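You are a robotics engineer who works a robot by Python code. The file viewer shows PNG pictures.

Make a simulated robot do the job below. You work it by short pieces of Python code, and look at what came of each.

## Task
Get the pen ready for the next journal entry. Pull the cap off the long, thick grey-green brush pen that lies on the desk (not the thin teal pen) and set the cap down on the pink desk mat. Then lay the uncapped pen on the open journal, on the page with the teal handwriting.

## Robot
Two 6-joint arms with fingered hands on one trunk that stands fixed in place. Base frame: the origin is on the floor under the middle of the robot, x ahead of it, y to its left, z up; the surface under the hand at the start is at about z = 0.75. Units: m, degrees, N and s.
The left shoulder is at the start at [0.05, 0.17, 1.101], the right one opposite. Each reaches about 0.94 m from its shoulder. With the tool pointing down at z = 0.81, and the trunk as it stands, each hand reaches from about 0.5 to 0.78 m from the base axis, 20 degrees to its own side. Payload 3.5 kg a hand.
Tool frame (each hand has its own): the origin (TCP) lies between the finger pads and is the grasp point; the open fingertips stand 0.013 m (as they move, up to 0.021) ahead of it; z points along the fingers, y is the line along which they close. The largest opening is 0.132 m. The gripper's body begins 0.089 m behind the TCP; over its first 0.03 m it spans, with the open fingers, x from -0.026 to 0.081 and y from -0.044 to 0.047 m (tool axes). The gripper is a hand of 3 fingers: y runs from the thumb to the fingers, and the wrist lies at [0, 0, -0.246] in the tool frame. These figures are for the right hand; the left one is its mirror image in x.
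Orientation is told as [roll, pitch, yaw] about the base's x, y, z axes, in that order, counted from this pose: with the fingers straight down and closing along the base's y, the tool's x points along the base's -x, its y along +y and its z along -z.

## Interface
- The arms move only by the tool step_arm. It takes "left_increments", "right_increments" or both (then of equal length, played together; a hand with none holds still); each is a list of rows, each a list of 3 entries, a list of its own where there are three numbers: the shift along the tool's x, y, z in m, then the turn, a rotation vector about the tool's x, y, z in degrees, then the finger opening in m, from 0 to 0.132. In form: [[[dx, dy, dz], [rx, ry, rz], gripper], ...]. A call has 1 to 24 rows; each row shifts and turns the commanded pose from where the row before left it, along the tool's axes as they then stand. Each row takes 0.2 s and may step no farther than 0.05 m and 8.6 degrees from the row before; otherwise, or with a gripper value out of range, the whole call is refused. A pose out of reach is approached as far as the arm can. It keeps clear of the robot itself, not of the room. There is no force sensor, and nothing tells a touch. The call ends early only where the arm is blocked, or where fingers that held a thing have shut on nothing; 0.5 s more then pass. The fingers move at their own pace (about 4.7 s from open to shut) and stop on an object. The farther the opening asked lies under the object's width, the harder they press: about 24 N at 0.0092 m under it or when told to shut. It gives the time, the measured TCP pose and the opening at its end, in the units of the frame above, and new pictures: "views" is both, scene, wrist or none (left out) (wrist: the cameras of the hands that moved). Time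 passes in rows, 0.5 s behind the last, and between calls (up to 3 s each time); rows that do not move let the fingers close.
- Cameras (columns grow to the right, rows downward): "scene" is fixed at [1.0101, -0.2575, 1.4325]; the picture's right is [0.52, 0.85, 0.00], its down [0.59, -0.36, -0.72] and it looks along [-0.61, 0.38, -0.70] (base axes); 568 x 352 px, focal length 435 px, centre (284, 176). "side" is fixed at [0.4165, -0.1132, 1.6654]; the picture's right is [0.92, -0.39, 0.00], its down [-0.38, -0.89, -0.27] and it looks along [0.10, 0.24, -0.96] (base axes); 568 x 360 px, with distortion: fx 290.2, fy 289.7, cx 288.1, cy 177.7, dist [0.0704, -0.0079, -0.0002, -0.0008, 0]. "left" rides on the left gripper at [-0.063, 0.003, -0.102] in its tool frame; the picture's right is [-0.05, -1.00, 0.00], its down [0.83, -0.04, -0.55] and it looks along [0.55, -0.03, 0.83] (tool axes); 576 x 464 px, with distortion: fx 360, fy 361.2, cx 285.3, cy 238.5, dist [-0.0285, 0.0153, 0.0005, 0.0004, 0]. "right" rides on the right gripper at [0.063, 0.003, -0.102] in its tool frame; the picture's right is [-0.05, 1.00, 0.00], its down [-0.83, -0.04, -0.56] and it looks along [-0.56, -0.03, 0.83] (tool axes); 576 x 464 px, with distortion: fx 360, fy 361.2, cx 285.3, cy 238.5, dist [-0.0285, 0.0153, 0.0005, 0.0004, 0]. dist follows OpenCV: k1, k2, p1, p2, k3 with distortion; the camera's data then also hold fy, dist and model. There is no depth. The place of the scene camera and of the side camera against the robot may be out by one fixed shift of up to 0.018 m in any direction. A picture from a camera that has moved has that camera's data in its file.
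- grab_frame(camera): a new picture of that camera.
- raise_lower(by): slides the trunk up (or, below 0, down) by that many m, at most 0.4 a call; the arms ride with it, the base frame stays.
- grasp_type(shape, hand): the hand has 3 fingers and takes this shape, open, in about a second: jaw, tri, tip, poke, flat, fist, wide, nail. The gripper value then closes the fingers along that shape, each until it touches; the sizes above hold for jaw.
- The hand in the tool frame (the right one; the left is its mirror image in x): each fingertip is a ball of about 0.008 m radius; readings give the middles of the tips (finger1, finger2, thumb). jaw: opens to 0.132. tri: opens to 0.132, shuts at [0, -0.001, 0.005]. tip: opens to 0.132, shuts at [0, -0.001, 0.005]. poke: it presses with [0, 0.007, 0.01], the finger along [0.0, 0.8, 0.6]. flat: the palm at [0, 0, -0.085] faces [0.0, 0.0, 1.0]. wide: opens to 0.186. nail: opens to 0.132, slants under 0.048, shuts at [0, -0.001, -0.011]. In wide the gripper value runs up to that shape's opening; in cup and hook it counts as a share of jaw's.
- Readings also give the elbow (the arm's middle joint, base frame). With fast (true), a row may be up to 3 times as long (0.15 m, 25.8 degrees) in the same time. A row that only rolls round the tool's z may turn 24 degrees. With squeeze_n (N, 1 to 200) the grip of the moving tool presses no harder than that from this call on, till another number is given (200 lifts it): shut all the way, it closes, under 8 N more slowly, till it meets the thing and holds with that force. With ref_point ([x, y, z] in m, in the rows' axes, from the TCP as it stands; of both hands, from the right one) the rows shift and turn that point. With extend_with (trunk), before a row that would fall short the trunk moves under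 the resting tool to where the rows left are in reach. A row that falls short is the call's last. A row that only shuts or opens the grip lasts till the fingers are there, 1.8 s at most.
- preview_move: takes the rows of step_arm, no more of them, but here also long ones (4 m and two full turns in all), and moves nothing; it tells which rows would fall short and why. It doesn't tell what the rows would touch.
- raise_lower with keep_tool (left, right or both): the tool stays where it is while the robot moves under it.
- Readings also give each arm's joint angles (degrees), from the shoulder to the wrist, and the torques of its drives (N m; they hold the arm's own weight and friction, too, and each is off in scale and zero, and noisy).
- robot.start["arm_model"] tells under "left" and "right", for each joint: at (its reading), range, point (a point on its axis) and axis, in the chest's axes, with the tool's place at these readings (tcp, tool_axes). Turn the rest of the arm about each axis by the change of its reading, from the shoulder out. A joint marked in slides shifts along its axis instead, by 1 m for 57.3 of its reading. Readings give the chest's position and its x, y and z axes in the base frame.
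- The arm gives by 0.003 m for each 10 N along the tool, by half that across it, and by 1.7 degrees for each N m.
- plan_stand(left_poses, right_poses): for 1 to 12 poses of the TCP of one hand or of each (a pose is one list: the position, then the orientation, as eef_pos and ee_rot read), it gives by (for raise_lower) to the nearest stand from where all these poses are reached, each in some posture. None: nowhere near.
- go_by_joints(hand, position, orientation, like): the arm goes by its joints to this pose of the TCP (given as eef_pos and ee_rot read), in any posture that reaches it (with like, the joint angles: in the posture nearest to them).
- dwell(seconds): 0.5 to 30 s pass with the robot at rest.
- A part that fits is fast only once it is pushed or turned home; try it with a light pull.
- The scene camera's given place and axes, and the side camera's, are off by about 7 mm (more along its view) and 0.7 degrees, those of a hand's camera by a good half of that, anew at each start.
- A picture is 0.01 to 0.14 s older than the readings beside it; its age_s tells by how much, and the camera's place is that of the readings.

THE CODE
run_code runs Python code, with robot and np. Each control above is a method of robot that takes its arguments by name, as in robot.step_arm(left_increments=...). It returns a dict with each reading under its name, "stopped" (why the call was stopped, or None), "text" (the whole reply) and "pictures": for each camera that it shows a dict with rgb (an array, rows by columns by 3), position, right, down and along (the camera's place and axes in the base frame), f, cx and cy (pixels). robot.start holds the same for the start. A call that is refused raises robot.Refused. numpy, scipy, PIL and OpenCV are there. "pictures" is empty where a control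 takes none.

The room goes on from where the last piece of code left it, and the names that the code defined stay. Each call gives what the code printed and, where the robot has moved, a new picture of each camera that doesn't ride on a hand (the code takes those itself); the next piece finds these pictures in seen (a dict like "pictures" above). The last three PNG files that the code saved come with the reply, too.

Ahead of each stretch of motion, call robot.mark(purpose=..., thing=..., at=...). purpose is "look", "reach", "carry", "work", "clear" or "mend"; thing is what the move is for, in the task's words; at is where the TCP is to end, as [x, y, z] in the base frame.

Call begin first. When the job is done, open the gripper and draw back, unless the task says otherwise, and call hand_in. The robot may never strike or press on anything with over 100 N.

Request:
begin()

```text
The code runs in /workdir/runs/start0.
clock: 0.0
left_eef_pos: [0.5551, 0.3756, 1.0093]
left_ee_rot: [0.1, 0.0, -0.1]
left_finger_gap: 0.1321
left_shape: jaw
left_fingertips: [[-0.0121, 0.0739, 0.0048], [0.012, 0.074, 0.005], [0.0002, -0.075, 0.0042]]
left_joint angles: [22.1, 106.0, 0.0, 8.4, 0.0, -106.0, 67.8]
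left_joint torques: [0.68, 8.8, -0.46, 10.43, -0.05, 0.23, -0.02]
left_elbow: [0.4658, 0.3378, 1.2292]
right_eef_pos: [0.6211, -0.0448, 0.9766]
right_ee_rot: [0.0, 0.1, 0.0]
right_finger_gap: 0.1317
right_shape: jaw
right_fingertips: [[0.0124, 0.075, 0.0055], [-0.0118, 0.0739, 0.0055], [0.0001, -0.0741, 0.0036]]
right_joint angles: [-12.4, 102.0, 0.0, 10.1, 0.0, -102.0, -77.6]
right_joint torques: [0.54, 12.44, -0.83, 4.94, 0.19, -0.27, -0.21]
right_elbow: [0.525, -0.0656, 1.204]
trunk travel left (down, up): [-0.586, 0.124]
chest position: [0.0014, 0.0004, 1.1003]
chest axes: [[1.0, -0.0004, -0.001], [0.0004, 1.0, -0.0004], [0.001, 0.0004, 1.0]]
at 0 s; pictures: scene, side
```

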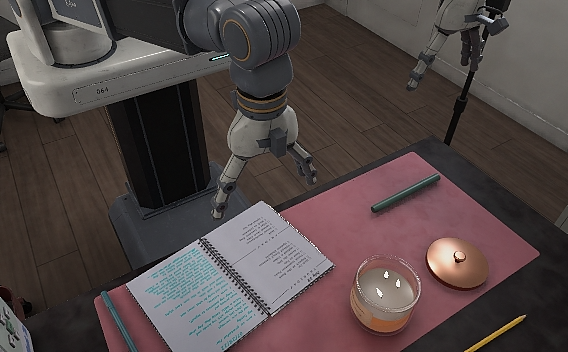

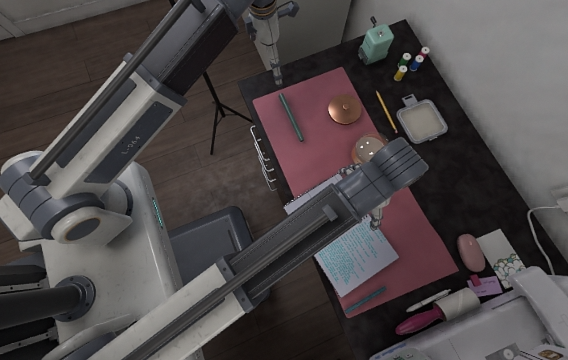

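```python
from PIL import Image
import cv2
print(robot.start.keys())
print(robot.start['arm_model'])
P={}
for c in ['scene','side','left','right']:
    r=robot.grab_frame(camera=c)
    P[c]=r['pictures'][c]
    print(c,{k:v for k,v in P[c].items() if k!='rgb'})
def save(name,rgb,s=2,box=None):
    im=Image.fromarray(np.asarray(rgb).astype(np.uint8))
    if box: im=im.crop(box)
    im=im.resize((int(im.width*s),int(im.height*s)),Image.LANCZOS); im.save(name)
save('a.png',P['left']['rgb'],2);save('b.png',P['right']['rgb'],2);save('c.png',P['scene']['rgb'],2.5)
```

```text
dict_keys(['stopped', 'text', 'clock', 'left_eef_pos', 'left_ee_rot', 'left_finger_gap', 'left_shape', 'left_fingertips', 'left_joint angles', 'left_joint torques', 'left_elbow', 'right_eef_pos', 'right_ee_rot', 'right_finger_gap', 'right_shape', 'right_fingertips', 'right_joint angles', 'right_joint torques', 'right_elbow', 'trunk travel left (down, up)', 'chest position', 'chest axes', 'pictures', 'arm_model'])
{'left': {'at': [22.13, 106.02, 0.0, 8.4, 0.0, -106.01, 67.84], 'range': [[-107.0, 107.0], [38.0, 138.0], [0.0, 0.0], [0.0, 16.0], [-164.0, 164.0], [-115.0, 115.0], [-172.0, 172.0]], 'point': [[0.049, 0.1696, -0.1291], [0.0489, 0.1695, 0.0009], [0.3159, 0.2781, 0.084], [0.4643, 0.3385, 0.1301], [0.4643, 0.3385, 0.1301], [0.5533, 0.3747, 0.1578], [0.5534, 0.3747, 0.0928]], 'axis': [[-0.001, -0.0004, 1.0], [0.3767, -0.9263, 0.0], [0.0, 0.0, 0.0], [0.8901, 0.362, 0.277], [-0.8901, -0.362, -0.277], [0.3767, -0.9263, -0.0001], [-0.001, -0.0005, 1.0]], 'slides': [False, False, False, True, False, False, False], 'tcp': [0.5535, 0.3748, -0.0885], 'tool_axes': [[-1.0, 0.0005, -0.001], [0.0005, 1.0, 0.0005], [0.001, 0.0005, -1.0]]}, 'right': {'at': [-12.41, 101.96, 0.0, 10.13, 0.0, -101.96, -77.57], 'range':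 [[-107.0, 107.0], [38.0, 138.0], [0.0, 0.0], [0.0, 16.0], [-164.0, 164.0], [-115.0, 115.0], [-172.0, 172.0]], 'point': [[0.049, -0.1704, -0.1293], [0.0489, -0.1705, 0.0007], [0.3355, -0.1074, 0.0632], [0.5235, -0.0661, 0.1042], [0.5235, -0.0661, 0.1042], [0.6191, -0.0451, 0.125], [0.6191, -0.045, 0.06]], 'axis': [[0.001, 0.0004, -1.0], [0.2148, -0.9766, -0.0002], [0.0, 0.0, 0.0], [0.9552, 0.2101, 0.2082], [0.9552, 0.2101, 0.2082], [0.2148, -0.9767, -0.0001], [0.0011, 0.0004, -1.0]], 'slides': [False, False, False, True, False, False, False], 'tcp': [0.6193, -0.045, -0.1213], 'tool_axes': [[-1.0, 0.0005, -0.0011], [0.0005, 1.0, 0.0004], [0.0011, 0.0004, -1.0]]}}
scene {'position': array([ 1.0101, -0.2575,  1.4325]), 'right': array([0.5225, 0.8526, 0.    ]), 'down': array([ 0.5927, -0.3632, -0.7188]), 'along': array([-0.6129,  0.3756, -0.6952]), 'f': 435.1, 'cx': 284.0, 'cy': 176.0, 'age_s': 0.033}
side {'position': array([ 0.4165, -0.1132,  1.6654]), 'right': array([ 0.9195, -0.3932,  0.    ]), 'down': array([-0.3791, -0.8866, -0.2651]), 'along': array([ 0.1042,  0.2438, -0.9642]), 'f': 290.2, 'cx': 288.1, 'cy': 177.7, 'fy': 289.7, 'dist': array([ 0.0704, -0.0079, -0.0002, -0.0008,  0.    ]), 'model': 'radial', 'age_s': 0.037}
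left {'position': array([0.6192, 0.3798, 1.112 ]), 'right': array([ 0.0505, -0.9987, -0.0013]), 'down': array([-0.8302, -0.0428,  0.5558]), 'along': array([-0.5552, -0.0269, -0.8313]), 'f': 360.0, 'cx': 285.3, 'cy': 238.5, 'fy': 361.2, 'dist': array([-0.0285,  0.0153,  0.0005,  0.0004,  0.    ]), 'model': 'radial', 'age_s': 0.044}
right {'position': array([ 0.5597, -0.0433,  1.0776]), 'right': array([ 0.0535,  0.9986, -0.0011]), 'down': array([ 0.8314, -0.044 ,  0.5539]), 'along': array([ 0.5531, -0.0306, -0.8325]), 'f': 360.0, 'cx': 285.3, 'cy': 238.5, 'fy': 361.2, 'dist': array([-0.0285,  0.0153,  0.0005,  0.0004,  0.    ]), 'model': 'radial', 'age_s': 0.023}
at 0 s; pictures: a.png, b.png, c.png
```

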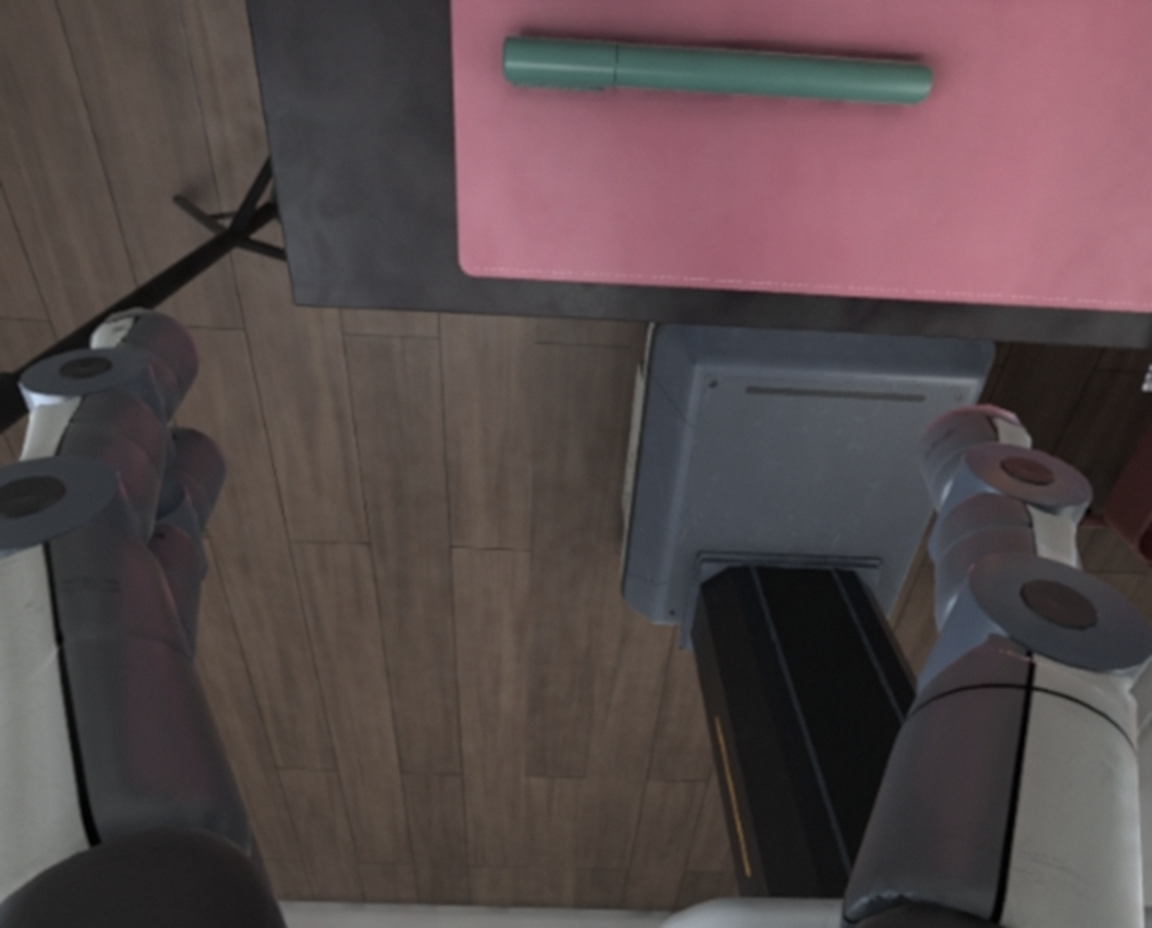

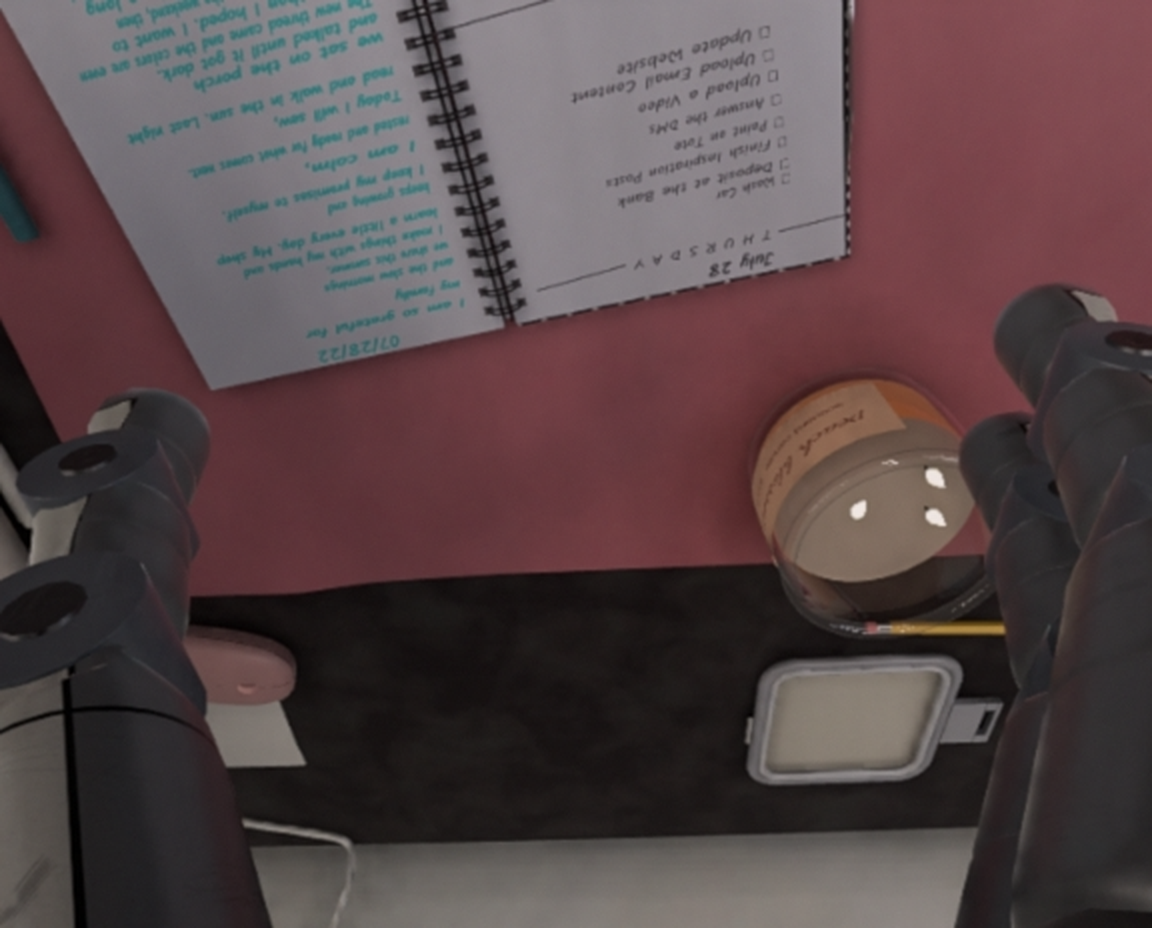

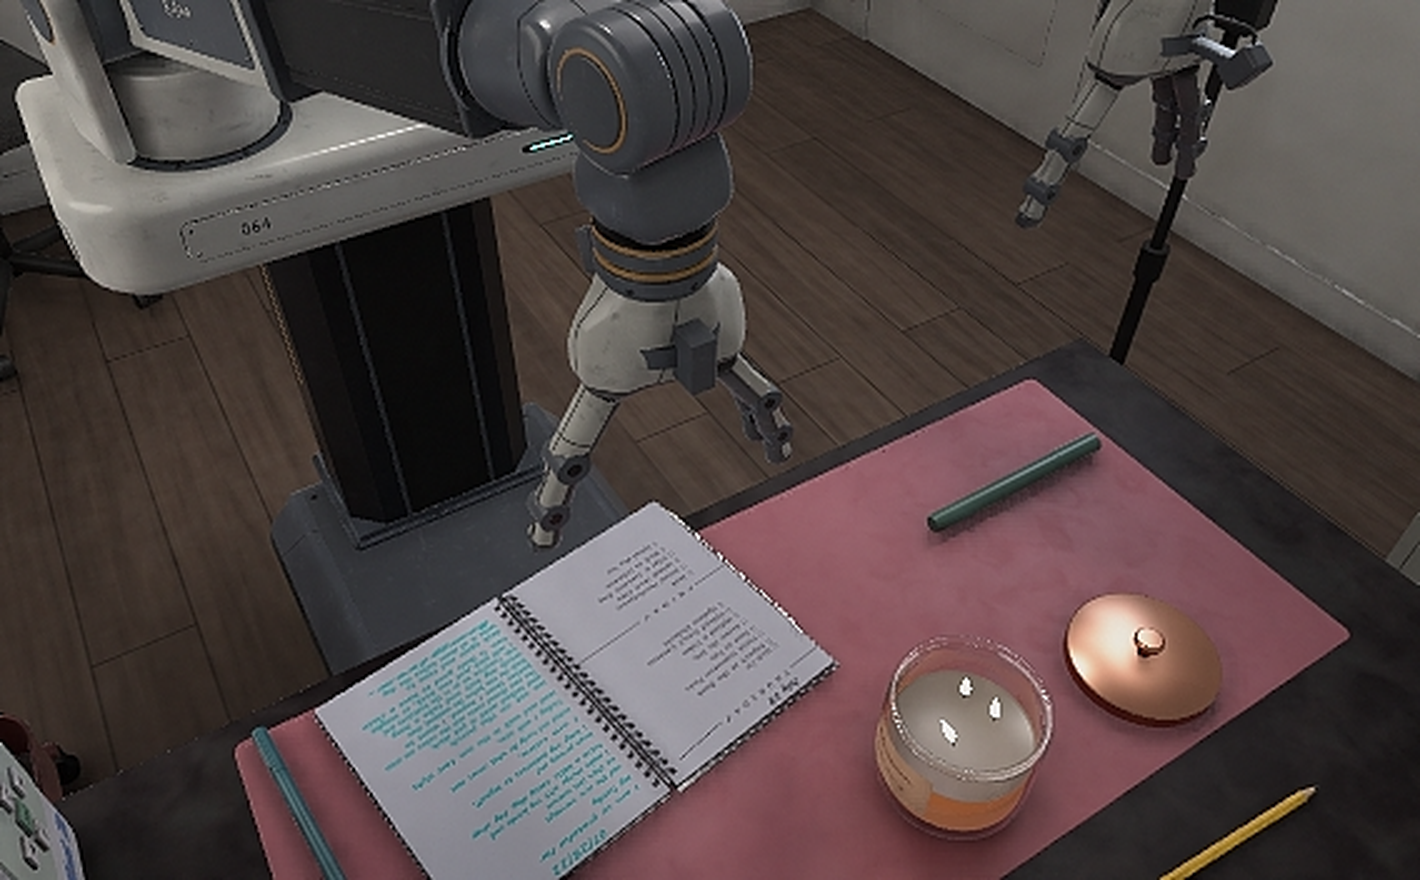

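```python
def ray(p,u,v):
    K=np.array([[p['f'],0,p['cx']],[0,p.get('fy',p['f']),p['cy']],[0,0,1]])
    d=np.array(p.get('dist',np.zeros(5)),float)
    x,y=cv2.undistortPoints(np.array([[[u,v]]],float),K,d)[0,0]
    r=np.array(p['right'])*x+np.array(p['down'])*y+np.array(p['along'])
    return np.array(p['position']),r/np.linalg.norm(r)
def onz(p,u,v,z):
    o,r=ray(p,u,v); return o+r*(z-o[2])/r[2]
def proj(p,X):
    X=np.atleast_2d(X)-np.array(p['position'])
    R=np.array([p['right'],p['down'],p['along']])
    K=np.array([[p['f'],0,p['cx']],[0,p.get('fy',p['f']),p['cy']],[0,0,1]])
    d=np.array(p.get('dist',np.zeros(5)),float)
    return cv2.projectPoints((X@R.T).astype(float),np.zeros(3),np.zeros(3),K,d)[0][:,0]
def tri(*obs):
    A=np.zeros((3,3));b=np.zeros(3);rs=[]
    for p,u,v in obs:
        o,r=ray(p,u,v);M=np.eye(3)-np.outer(r,r);A+=M;b+=M@o;rs.append((M,o))
    X=np.linalg.solve(A,b)
    return X,[round(float(np.linalg.norm(M@(X-o))),4) for M,o in rs]
np.set_printoptions(precision=4,suppress=True)
save('a.png',P['left']['rgb'],5,(220,0,500,150));save('b.png',P['side']['rgb'],5,(230,50,480,330));save('c.png',P['scene']['rgb'],8,(350,140,470,230))
```

```text
at 0 s; pictures: a.png, b.png, c.png
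```

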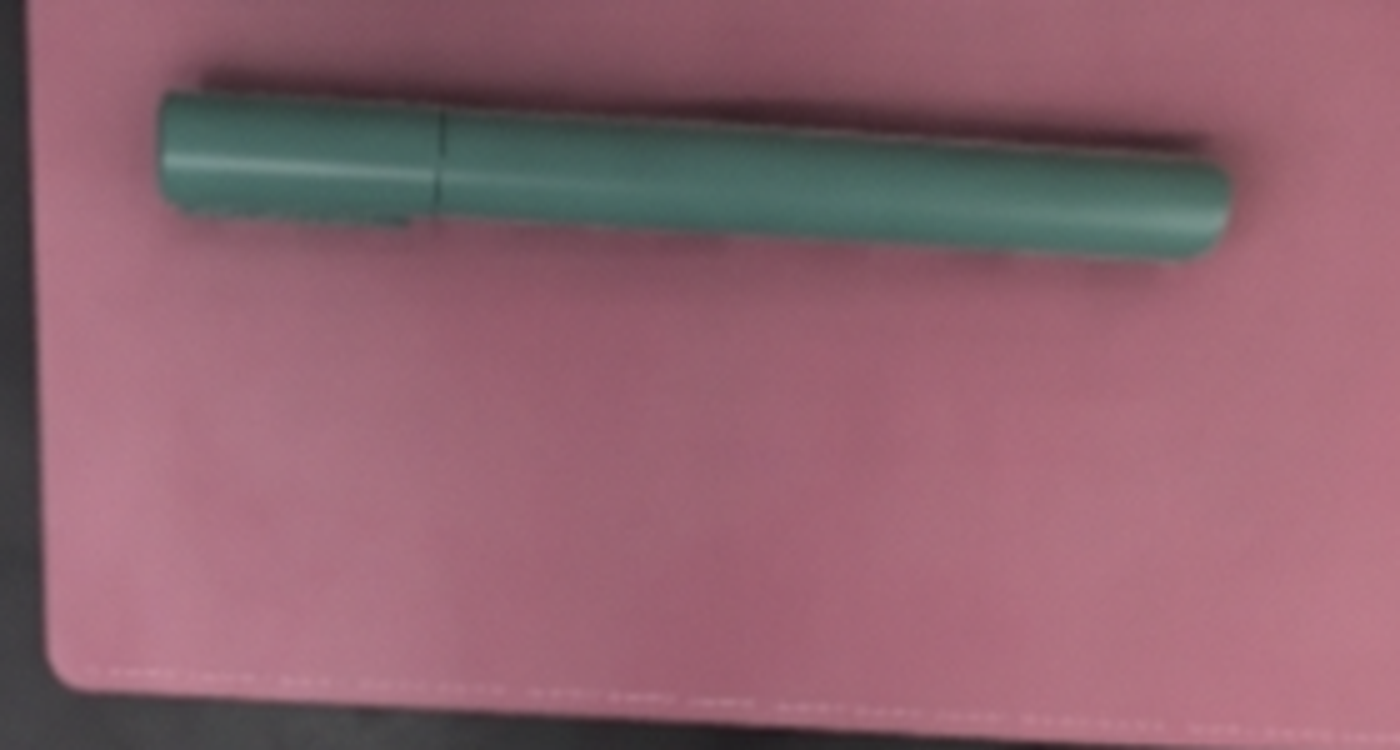

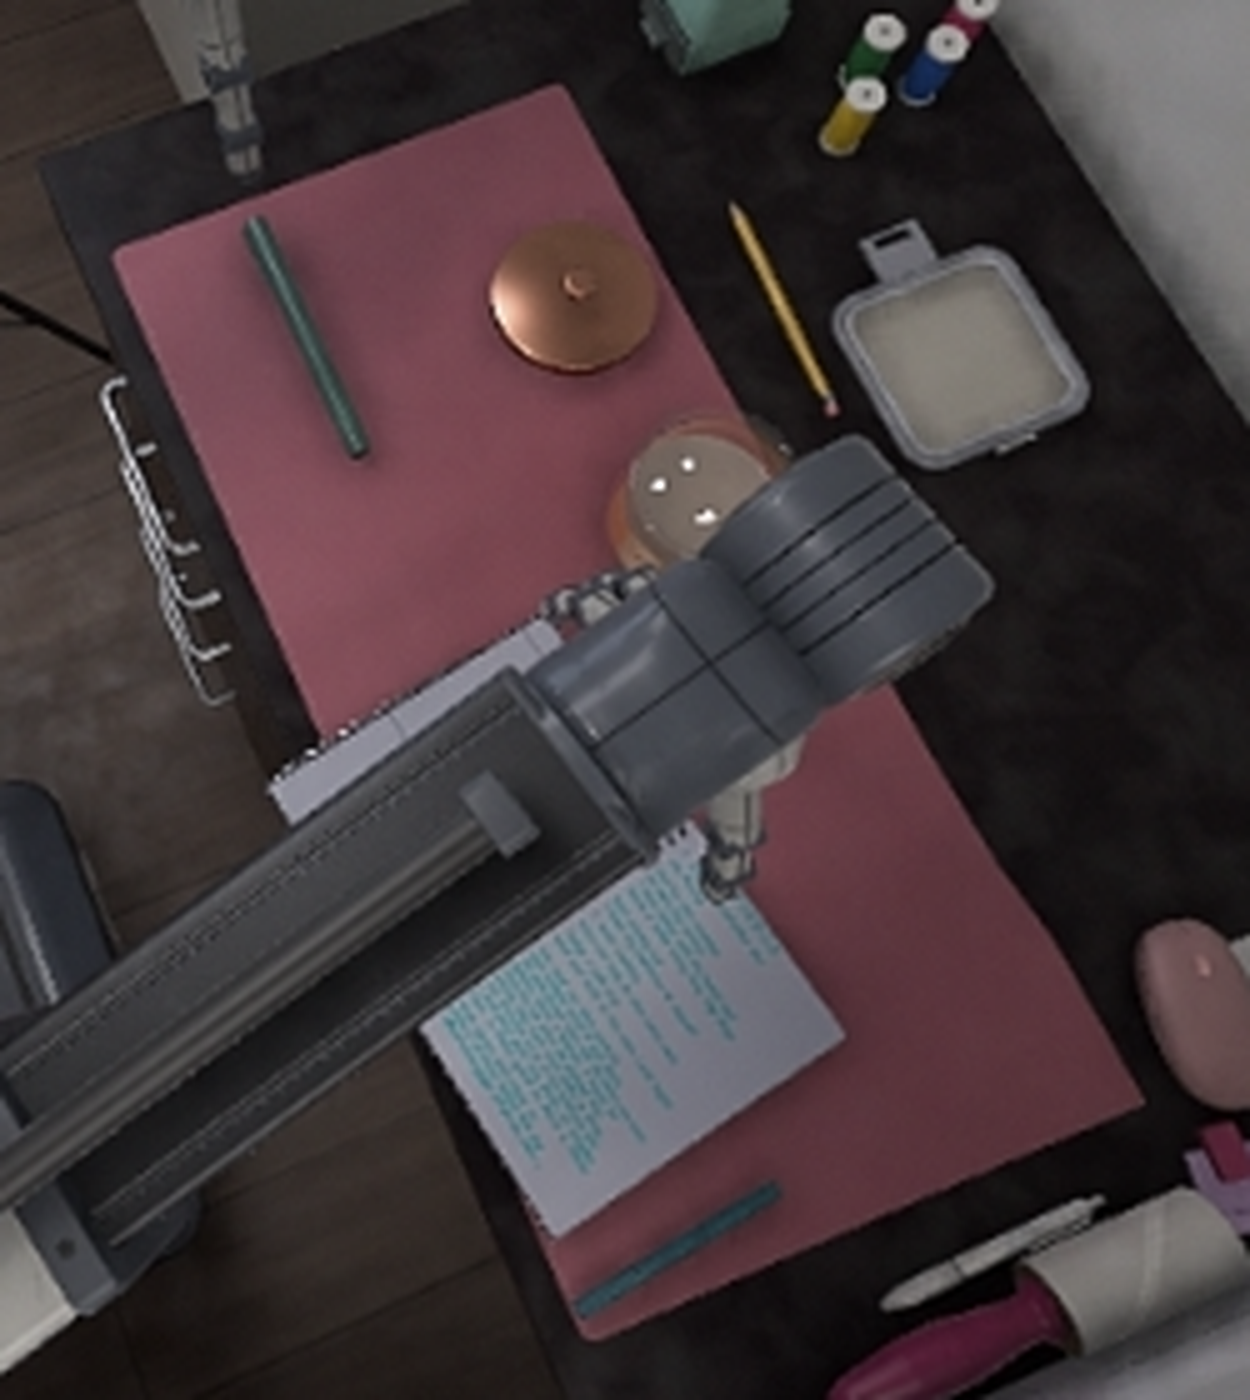

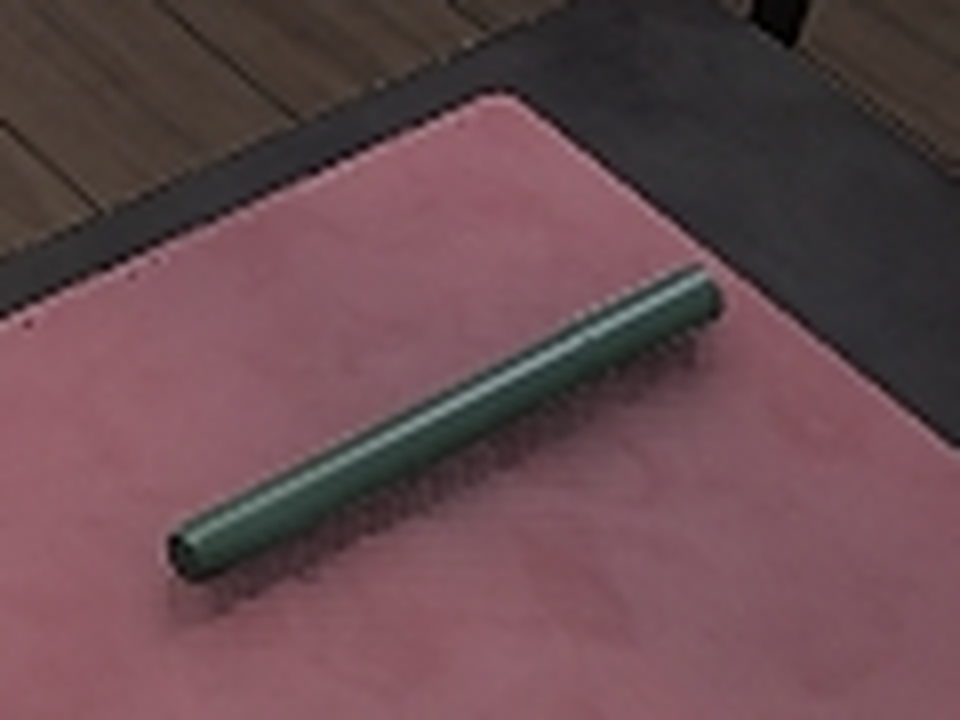

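```python
L,S,D,Rr=P['left'],P['scene'],P['side'],P['right']
def l(u,v): return (L,220+u/5-.5,v/5-.5)
def d(u,v): return (D,230+u/5-.5,50+v/5-.5)
def s(u,v): return (S,350+u/8-.5,140+v/8-.5)
def s2(u,v): return (S,u/2.5-.5,v/2.5-.5)
def r2(u,v): return (Rr,u/2-.5,v/2-.5)
def l2(u,v): return (L,u/2-.5,v/2-.5)
pts={'capend':[l(162,150),d(253,220),s(710,290)],
'tail':[l(1215,212),d(360,452),s(182,555)],
'matcorner':[l(50,688),d(112,250),s(500,85)],
'deskcorner':[l2(295,304),d(38,160),s2(1083,337)],
'J far teal':[r2(212,390),d(846,1036)],
'J far spine':[r2(512,324),s2(675,790)],
'J far black':[r2(849,256),s2(836,663),d(545,618)],
'J near black':[s2(652,502),d(270,790)],
'J near teal':[s2(314,712),d(553,1237)],
'teal pen far':[r2(30,238),d(778,1190)],
'flame':[r2(858,510),s2(948,732),d(706,516)]}
for k,o in pts.items():
    print(k,tri(*o))
    for z in (0.75,0.76): print('   ',z,[onz(*x,z) for x in o])
```

```text
capend (array([0.6002, 0.4032, 0.7636]), [0.0055, 0.0078, 0.0071])
    0.75 [array([0.5957, 0.4085, 0.75  ]), array([0.611 , 0.4135, 0.75  ]), array([0.5897, 0.4086, 0.75  ])]
    0.76 [array([0.5963, 0.4077, 0.76  ]), array([0.6089, 0.4077, 0.76  ]), array([0.5958, 0.3988, 0.76  ])]
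tail (array([0.5991, 0.2183, 0.7568]), [0.0056, 0.0089, 0.0082])
    0.75 [array([0.596 , 0.2207, 0.75  ]), array([0.6095, 0.2228, 0.75  ]), array([0.5893, 0.217 , 0.75  ])]
    0.76 [array([0.5967, 0.2251, 0.76  ]), array([0.6074, 0.2191, 0.76  ]), array([0.5954, 0.21  , 0.76  ])]
matcorner (array([0.5024, 0.4238, 0.7571]), [0.0065, 0.0077, 0.0103])
    0.75 [array([0.4985, 0.4313, 0.75  ]), array([0.5108, 0.4303, 0.75  ]), array([0.4929, 0.4204, 0.75  ])]
    0.76 [array([0.5019, 0.4299, 0.76  ]), array([0.5097, 0.4244, 0.76  ]), array([0.5005, 0.4104, 0.76  ])]
deskcorner (array([0.4827, 0.5098, 0.7569]), [0.0055, 0.0055, 0.0089])
    0.75 [array([0.4792, 0.5183, 0.75  ]), array([0.4885, 0.5168, 0.75  ]), array([0.4749, 0.5073, 0.75  ])]
    0.76 [array([0.483 , 0.5145, 0.76  ]), array([0.4877, 0.51  , 0.76  ]), array([0.4827, 0.4961, 0.76  ])]
J far teal (array([ 0.724 , -0.2418,  0.7381]), [0.0041, 0.0041])
    0.75 [array([ 0.7141, -0.2354,  0.75  ]), array([ 0.7241, -0.2392,  0.75  ])]
    0.76 [array([ 0.7094, -0.2295,  0.76  ]), array([ 0.7208, -0.2378,  0.76  ])]
J far spine (array([ 0.6864, -0.0831,  0.7487]), [0.0042, 0.0042])
    0.75 [array([ 0.6876, -0.0791,  0.75  ]), array([ 0.6855, -0.0874,  0.75  ])]
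    0.76 [array([ 0.6837, -0.0781,  0.76  ]), array([ 0.6902, -0.0899,  0.76  ])]
J far black (array([0.6646, 0.0669, 0.7606]), [0.0082, 0.0051, 0.006])
    0.75 [array([0.663 , 0.0774, 0.75  ]), array([0.6597, 0.0663, 0.75  ]), array([0.6736, 0.0677, 0.75  ])]
    0.76 [array([0.6598, 0.0737, 0.76  ]), array([0.6648, 0.0615, 0.76  ]), array([0.6708, 0.0657, 0.76  ])]
J near black (array([0.4611, 0.0262, 0.768 ]), [0.0045, 0.0045])
    0.75 [array([0.4456, 0.0292, 0.75  ]), array([0.4633, 0.0335, 0.75  ])]
    0.76 [array([0.4538, 0.025 , 0.76  ]), array([0.4628, 0.0319, 0.76  ])]
J near teal (array([ 0.5107, -0.2734,  0.7657]), [0.0041, 0.0041])
    0.75 [array([ 0.4978, -0.2779,  0.75  ]), array([ 0.513, -0.272,  0.75 ])]
    0.76 [array([ 0.5053, -0.2776,  0.76  ]), array([ 0.5119, -0.2703,  0.76  ])]
teal pen far (array([ 0.6416, -0.3006,  0.7421]), [0.0053, 0.0053])
    0.75 [array([ 0.6343, -0.2934,  0.75  ]), array([ 0.645 , -0.2995,  0.75  ])]
    0.76 [array([ 0.6321, -0.2857,  0.76  ]), array([ 0.6425, -0.2974,  0.76  ])]
flame (array([0.7711, 0.0762, 0.8054]), [0.0064, 0.0057, 0.0075])
    0.75 [array([0.8075, 0.1051, 0.75  ]), array([0.748 , 0.0995, 0.75  ]), array([0.8025, 0.0896, 0.75  ])]
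    0.76 [array([0.7999, 0.1006, 0.76  ]), array([0.7518, 0.0942, 0.76  ]), array([0.7983, 0.0874, 0.76  ])]
at 0 s; pictures: none, as the robot has not moved
```

```python
from scipy.spatial.transform import Rotation as Rot
R0=np.diag([-1.,1,-1])
def RM(rpy): return Rot.from_euler('xyz',rpy,degrees=True).as_matrix()@R0
st=robot.start
def pose(h,r=None):
    r=r or st
    return np.array(r[h+'_eef_pos'],float),RM(r[h+'_ee_rot'])
def rows_from(p,R,poses):
    out=[]
    for q,Q,g in poses:
        out.append([(R.T@(np.array(q)-p)).tolist(),Rot.from_matrix(R.T@Q).as_rotvec(degrees=True).tolist(),float(g)])
        p,R=np.array(q),Q
    return out
def ease(n,a=0.25):
    t=(np.arange(n)+.5)/n
    v=np.minimum(1,np.minimum(t,1-t)/a) if a>0 else np.ones(n)
    return np.cumsum(v)/v.sum()
def path(p,R,q,Q,g,n,via=None,a=0.25):
    rv=Rot.from_matrix(R.T@Q).as_rotvec();q=np.array(q,float);out=[]
    for t in ease(n,a):
        x=p+(q-p)*t if via is None else (1-t)**2*p+2*t*(1-t)*np.array(via)+t*t*q
        out.append((x,R@Rot.from_rotvec(rv*t).as_matrix(),g))
    return out
def mk(h,q,rpy,g,n,via=None,a=0.25):
    p,R=pose(h); return rows_from(p,R,path(p,R,q,RM(rpy),g,n,via,a))
print('seam',onz(*l(440,162),0.76))
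for yr in (0.25,0.265,0.28,0.295):
    r=robot.preview_move(left_increments=mk('left',[0.597,0.385,0.768],[0,0,90],0.045,16),right_increments=mk('right',[0.597,yr,0.768],[0,0,90],0.045,16))
    print(yr,r['text'])
```

```text
seam [0.5969 0.3602 0.76  ]
0.25 every row is in reach
left fingertips at the last pose, as now bent (base frame): [[0.522, 0.396, 0.765], [0.522, 0.372, 0.765], [0.671, 0.384, 0.766]]
right fingertips at the last pose, as now bent (base frame): [[0.523, 0.238, 0.765], [0.523, 0.262, 0.765], [0.672, 0.25, 0.766]]
0.265 right hand would fall short: row 15 (row 15: joint 3 at its end (1 is at the shoulder); short by 0.007 m and 1.0 degrees; no clear posture reaches the last pose from here; it does with the tool turned by [11.0, -11.0, 0.0] degrees about the base axes; with extend_with the robot looks for a place from which the rows are in reach)
left fingertips at the last pose, as now bent (base frame): [[0.522, 0.396, 0.765], [0.522, 0.372, 0.765], [0.671, 0.384, 0.766]]
right fingertips at the last pose, as now bent (base frame): [[0.523, 0.253, 0.765], [0.523, 0.277, 0.765], [0.672, 0.265, 0.766]]
0.28 right hand would fall short: row 14, 15 (row 14: joint 3 at its end (1 is at the shoulder); short by 0.011 m and 2.0 degrees; no clear posture reaches the last pose from here; it does with the tool turned by [0.0, -30.0, 0.0] degrees about the base axes; with extend_with the robot looks for a place from which the rows are in reach)
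left fingertips at the last pose, as now bent (base frame): [[0.522, 0.396, 0.765], [0.522, 0.372, 0.765], [0.671, 0.384, 0.766]]
right fingertips at the last pose, as now bent (base frame): [[0.523, 0.268, 0.765], [0.523, 0.292, 0.765], [0.672, 0.28, 0.766]]
0.295 right hand would fall short: row 13, 14, 15 (row 13: joint 3 at its end (1 is at the shoulder); short by 0.009 m and 2.0 degrees; no clear posture reaches the last pose from here; it does with the tool turned by [0.0, -30.0, 0.0] degrees about the base axes; with extend_with the robot looks for a place from which the rows are in reach)
left fingertips at the last pose, as now bent (base frame): [[0.522, 0.396, 0.765], [0.522, 0.372, 0.765], [0.671, 0.384, 0.766]]
right fingertips at the last pose, as now bent (base frame): [[0.523, 0.283, 0.765], [0.523, 0.307, 0.765], [0.672, 0.295, 0.766]]
at 0 s; pictures: scene, side
```

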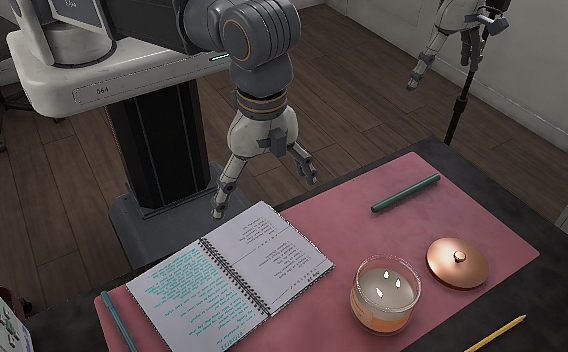

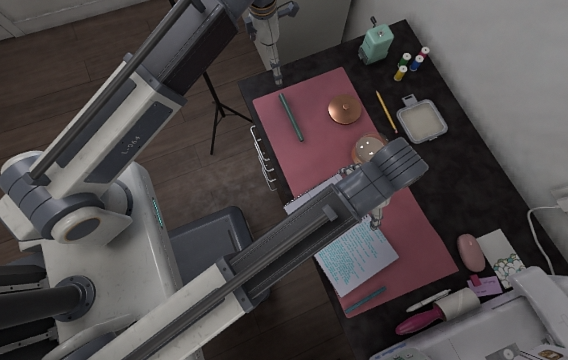

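```python
def show(r):
    print('stopped:',r['stopped'],'t',r['clock'])
    for h in('left','right'):
        print(h,r[h+'_eef_pos'],r[h+'_ee_rot'],'gap',r[h+'_finger_gap'],'\n  tips',r[h+'_fingertips'],'\n  q',r[h+'_joint angles'],'\n  tau',r[h+'_joint torques'])
    print('chest',r['chest position'])
lr=mk('left',[0.597,0.384,0.815],[0,0,90],0.044,17,via=[0.597,0.39,0.95])
rr=mk('right',[0.597,0.252,0.815],[2,0,90],0.044,17,via=[0.597,0.23,0.96])
pv=robot.preview_move(left_increments=lr,right_increments=rr);print(pv['text'])
if pv['text'].startswith('every'):
    robot.mark(purpose='reach',thing='grey-green brush pen (barrel with the right hand, cap with the left)',at=[0.597,0.252,0.815])
    st=robot.step_arm(left_increments=lr,right_increments=rr,views='wrist');show(st)
    L1,R1=st['pictures']['left'],st['pictures']['right'];st1=st
    save('a.png',L1['rgb'],2);save('b.png',R1['rgb'],2)
```

```text
every row is in reach
left fingertips at the last pose, as now bent (base frame): [[0.523, 0.395, 0.812], [0.523, 0.371, 0.812], [0.672, 0.383, 0.813]]
right fingertips at the last pose, as now bent (base frame): [[0.522, 0.24, 0.815], [0.522, 0.264, 0.815], [0.671, 0.252, 0.811]]
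stopped: None t 4.4
left [0.5949, 0.3843, 0.8183] [0.1, 0.2, 89.9] gap 0.044 
  tips [[-0.0121, 0.03, 0.0053], [0.0126, 0.03, 0.0053], [-0.0004, -0.0307, 0.0042]] 
  q [21.4, 86.4, 0.0, 9.6, 0.2, -86.6, 158.4] 
  tau [0.46, 9.01, 0.44, -1.32, -0.04, 0.11, 0.02]
right [0.5966, 0.2524, 0.8178] [2.0, 0.1, 89.7] gap 0.0429 
  tips [[0.0125, 0.0302, 0.0054], [-0.0118, 0.0304, 0.0047], [-0.0003, -0.0313, 0.0042]] 
  q [-37.3, 87.0, 0.0, 15.8, 1.1, -88.4, -142.5] 
  tau [0.85, 14.89, -1.21, 0.95, 0.14, -0.38, -0.18]
chest [0.0014, 0.0008, 1.1003]
at 4 s; pictures: scene, side, a.png, b.png
```

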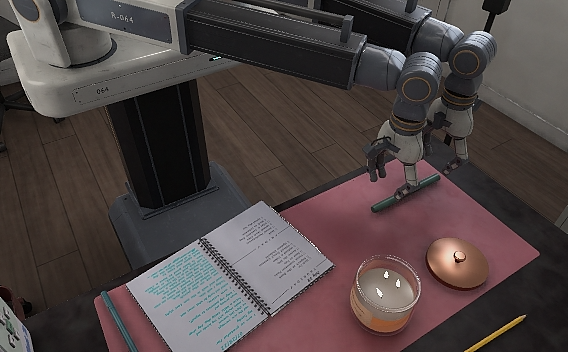

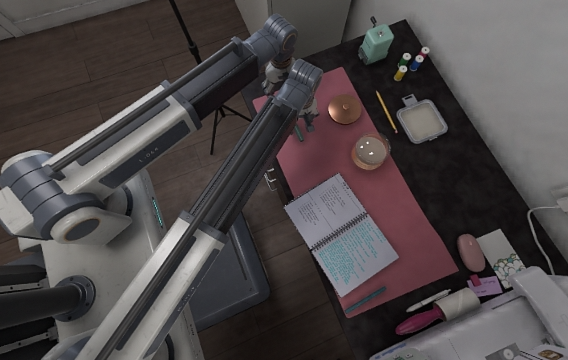

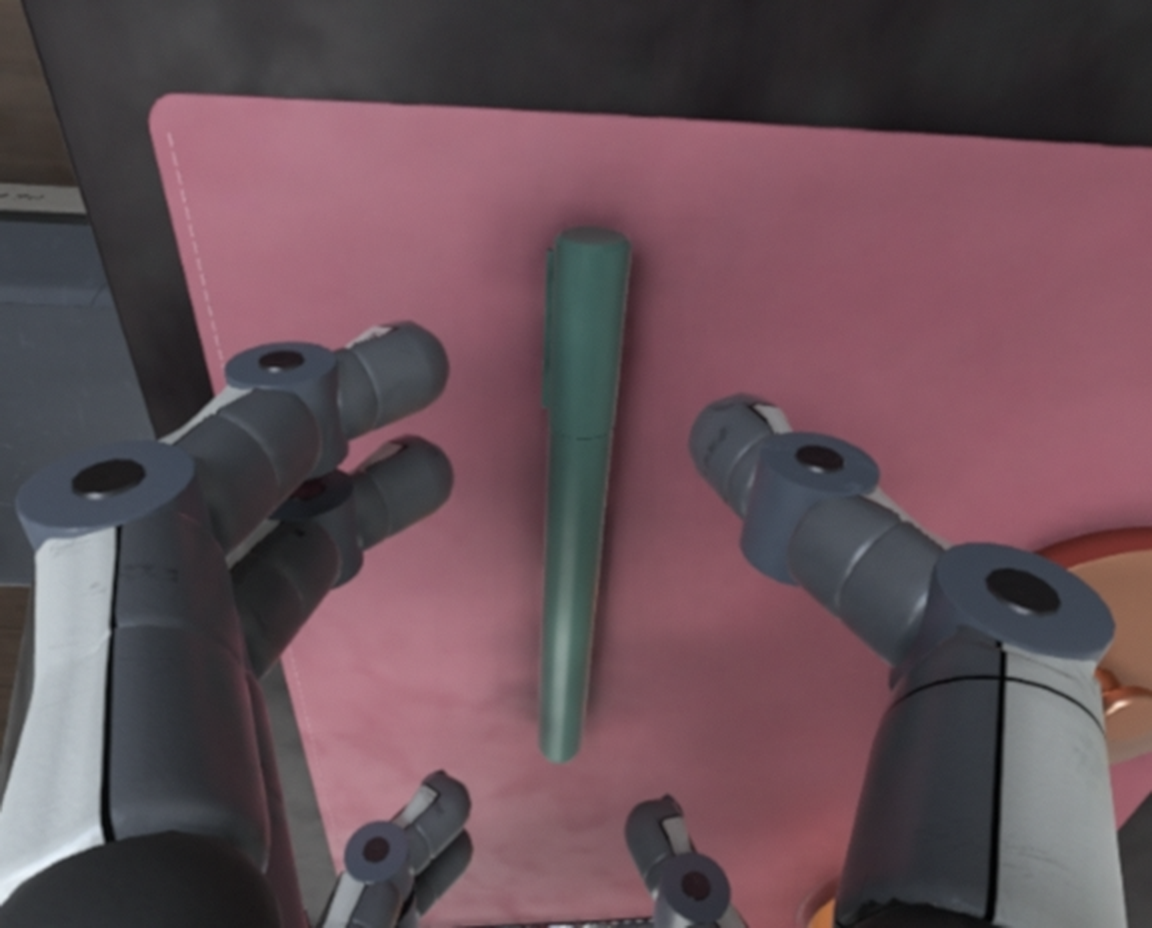

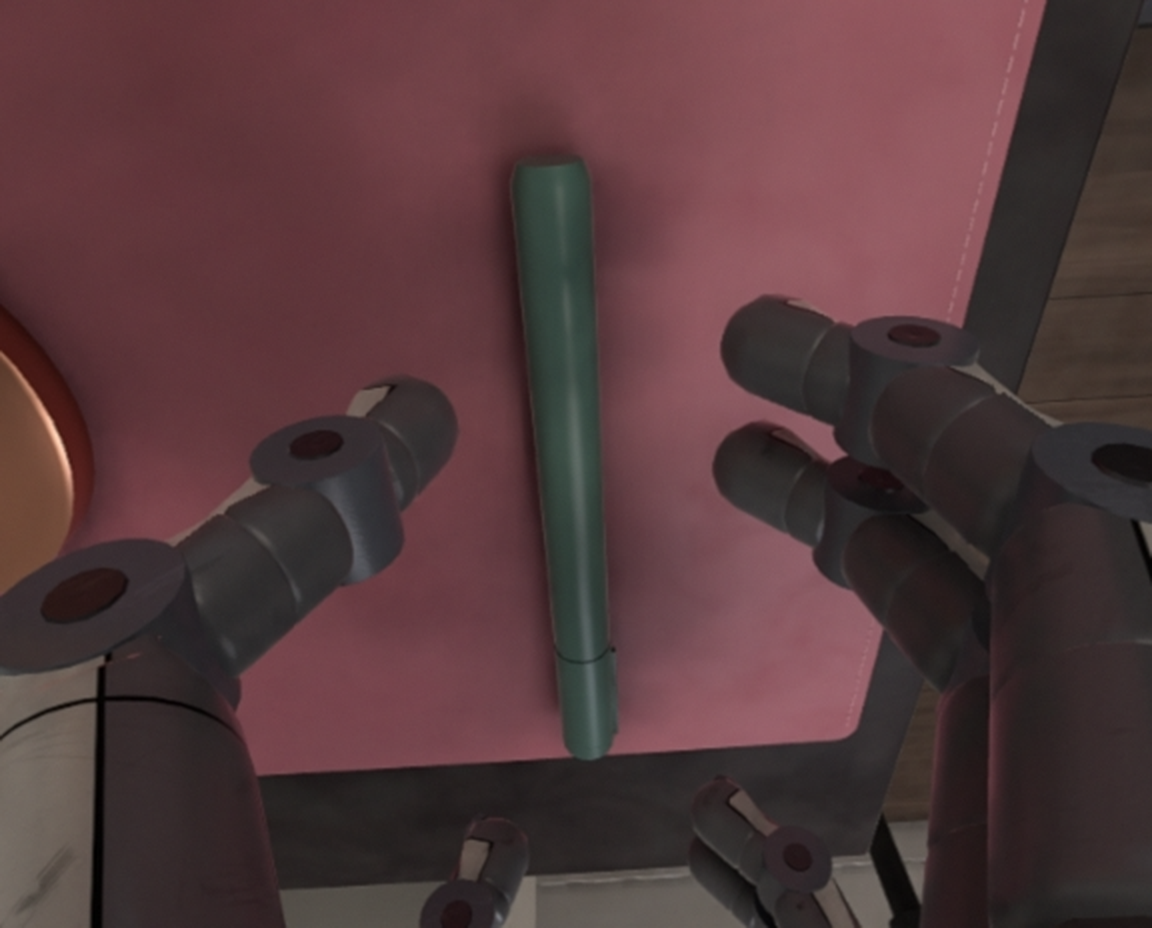

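```python
from PIL import ImageDraw
r=robot.grab_frame(camera='left');L1=r['pictures']['left']
r=robot.grab_frame(camera='right');R1=r['pictures']['right']
print([k for k in r.keys()])
def tipsW(h,r):
    p,R=pose(h,r); return p+np.array(r[h+'_fingertips'])@R.T
def sph(p,c,rad,n=40):
    o=np.array(p['position']);v=c-o;dd=np.linalg.norm(v);v/=dd
    a=np.cross(v,[1,0,0]);a/=np.linalg.norm(a);b=np.cross(v,a)
    t=np.linspace(0,2*np.pi,n);k=rad/np.sqrt(1-(rad/dd)**2)
    return proj(p,c+k*(np.outer(np.cos(t),a)+np.outer(np.sin(t),b)))
def overlay(name,p,curves,s=3,box=(0,0,576,464),gain=1.4):
    im=Image.fromarray(np.clip(p['rgb']*gain,0,255).astype(np.uint8)).crop(box);im=im.resize((int(im.width*s),int(im.height*s)),Image.LANCZOS)
    dr=ImageDraw.Draw(im)
    for c in curves:
        for u,v in c:
            x,y=(u+.5-box[0])*s,(v+.5-box[1])*s;dr.ellipse([x-1,y-1,x+1,y+1],fill='yellow')
    im.save(name)
T=np.vstack([tipsW('left',st),tipsW('right',st)])
overlay('a.png',L1,[sph(L1,c,.008) for c in T],3.5,(150,60,430,464))
overlay('b.png',R1,[sph(R1,c,.008) for c in T],3.5,(150,60,430,464))
f=lambda p,u,v:(p,u/2-.5,v/2-.5)
print('matcorner',tri(f(L1,143,92),f(R1,853,739)),tri(f(L1,143,92),l(50,688)))
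print('seam top',tri(f(L1,580,438),f(R1,583,661)))
print({k:v for k,v in L1.items() if k!='rgb'},{k:v for k,v in R1.items() if k!='rgb'})
```

```text
['stopped', 'text', 'taken', 'pictures']
matcorner (array([0.5001, 0.4269, 0.7486]), [0.0028, 0.0028]) (array([0.5018, 0.4291, 0.7514]), [0.0032, 0.0032])
seam top (array([0.5988, 0.3571, 0.7653]), [0.0008, 0.0008])
{'position': array([0.5933, 0.448 , 0.9183]), 'right': array([ 0.9988,  0.0501, -0.0022]), 'down': array([ 0.0427, -0.8285,  0.5582]), 'along': array([ 0.0262, -0.5577, -0.8296]), 'f': 360.0, 'cx': 285.3, 'cy': 238.5, 'fy': 361.2, 'dist': array([-0.0285,  0.0153,  0.0005,  0.0004,  0.    ]), 'model': 'radial', 'age_s': 0.037} {'position': array([0.5972, 0.1878, 0.9184]), 'right': array([-0.9979,  0.0555,  0.0334]), 'down': array([0.0647, 0.8308, 0.5527]), 'along': array([ 0.003 ,  0.5537, -0.8327]), 'f': 360.0, 'cx': 285.3, 'cy': 238.5, 'fy': 361.2, 'dist': array([-0.0285,  0.0153,  0.0005,  0.0004,  0.    ]), 'model': 'radial', 'age_s': 0.049}
at 4 s; pictures: a.png, b.png
```

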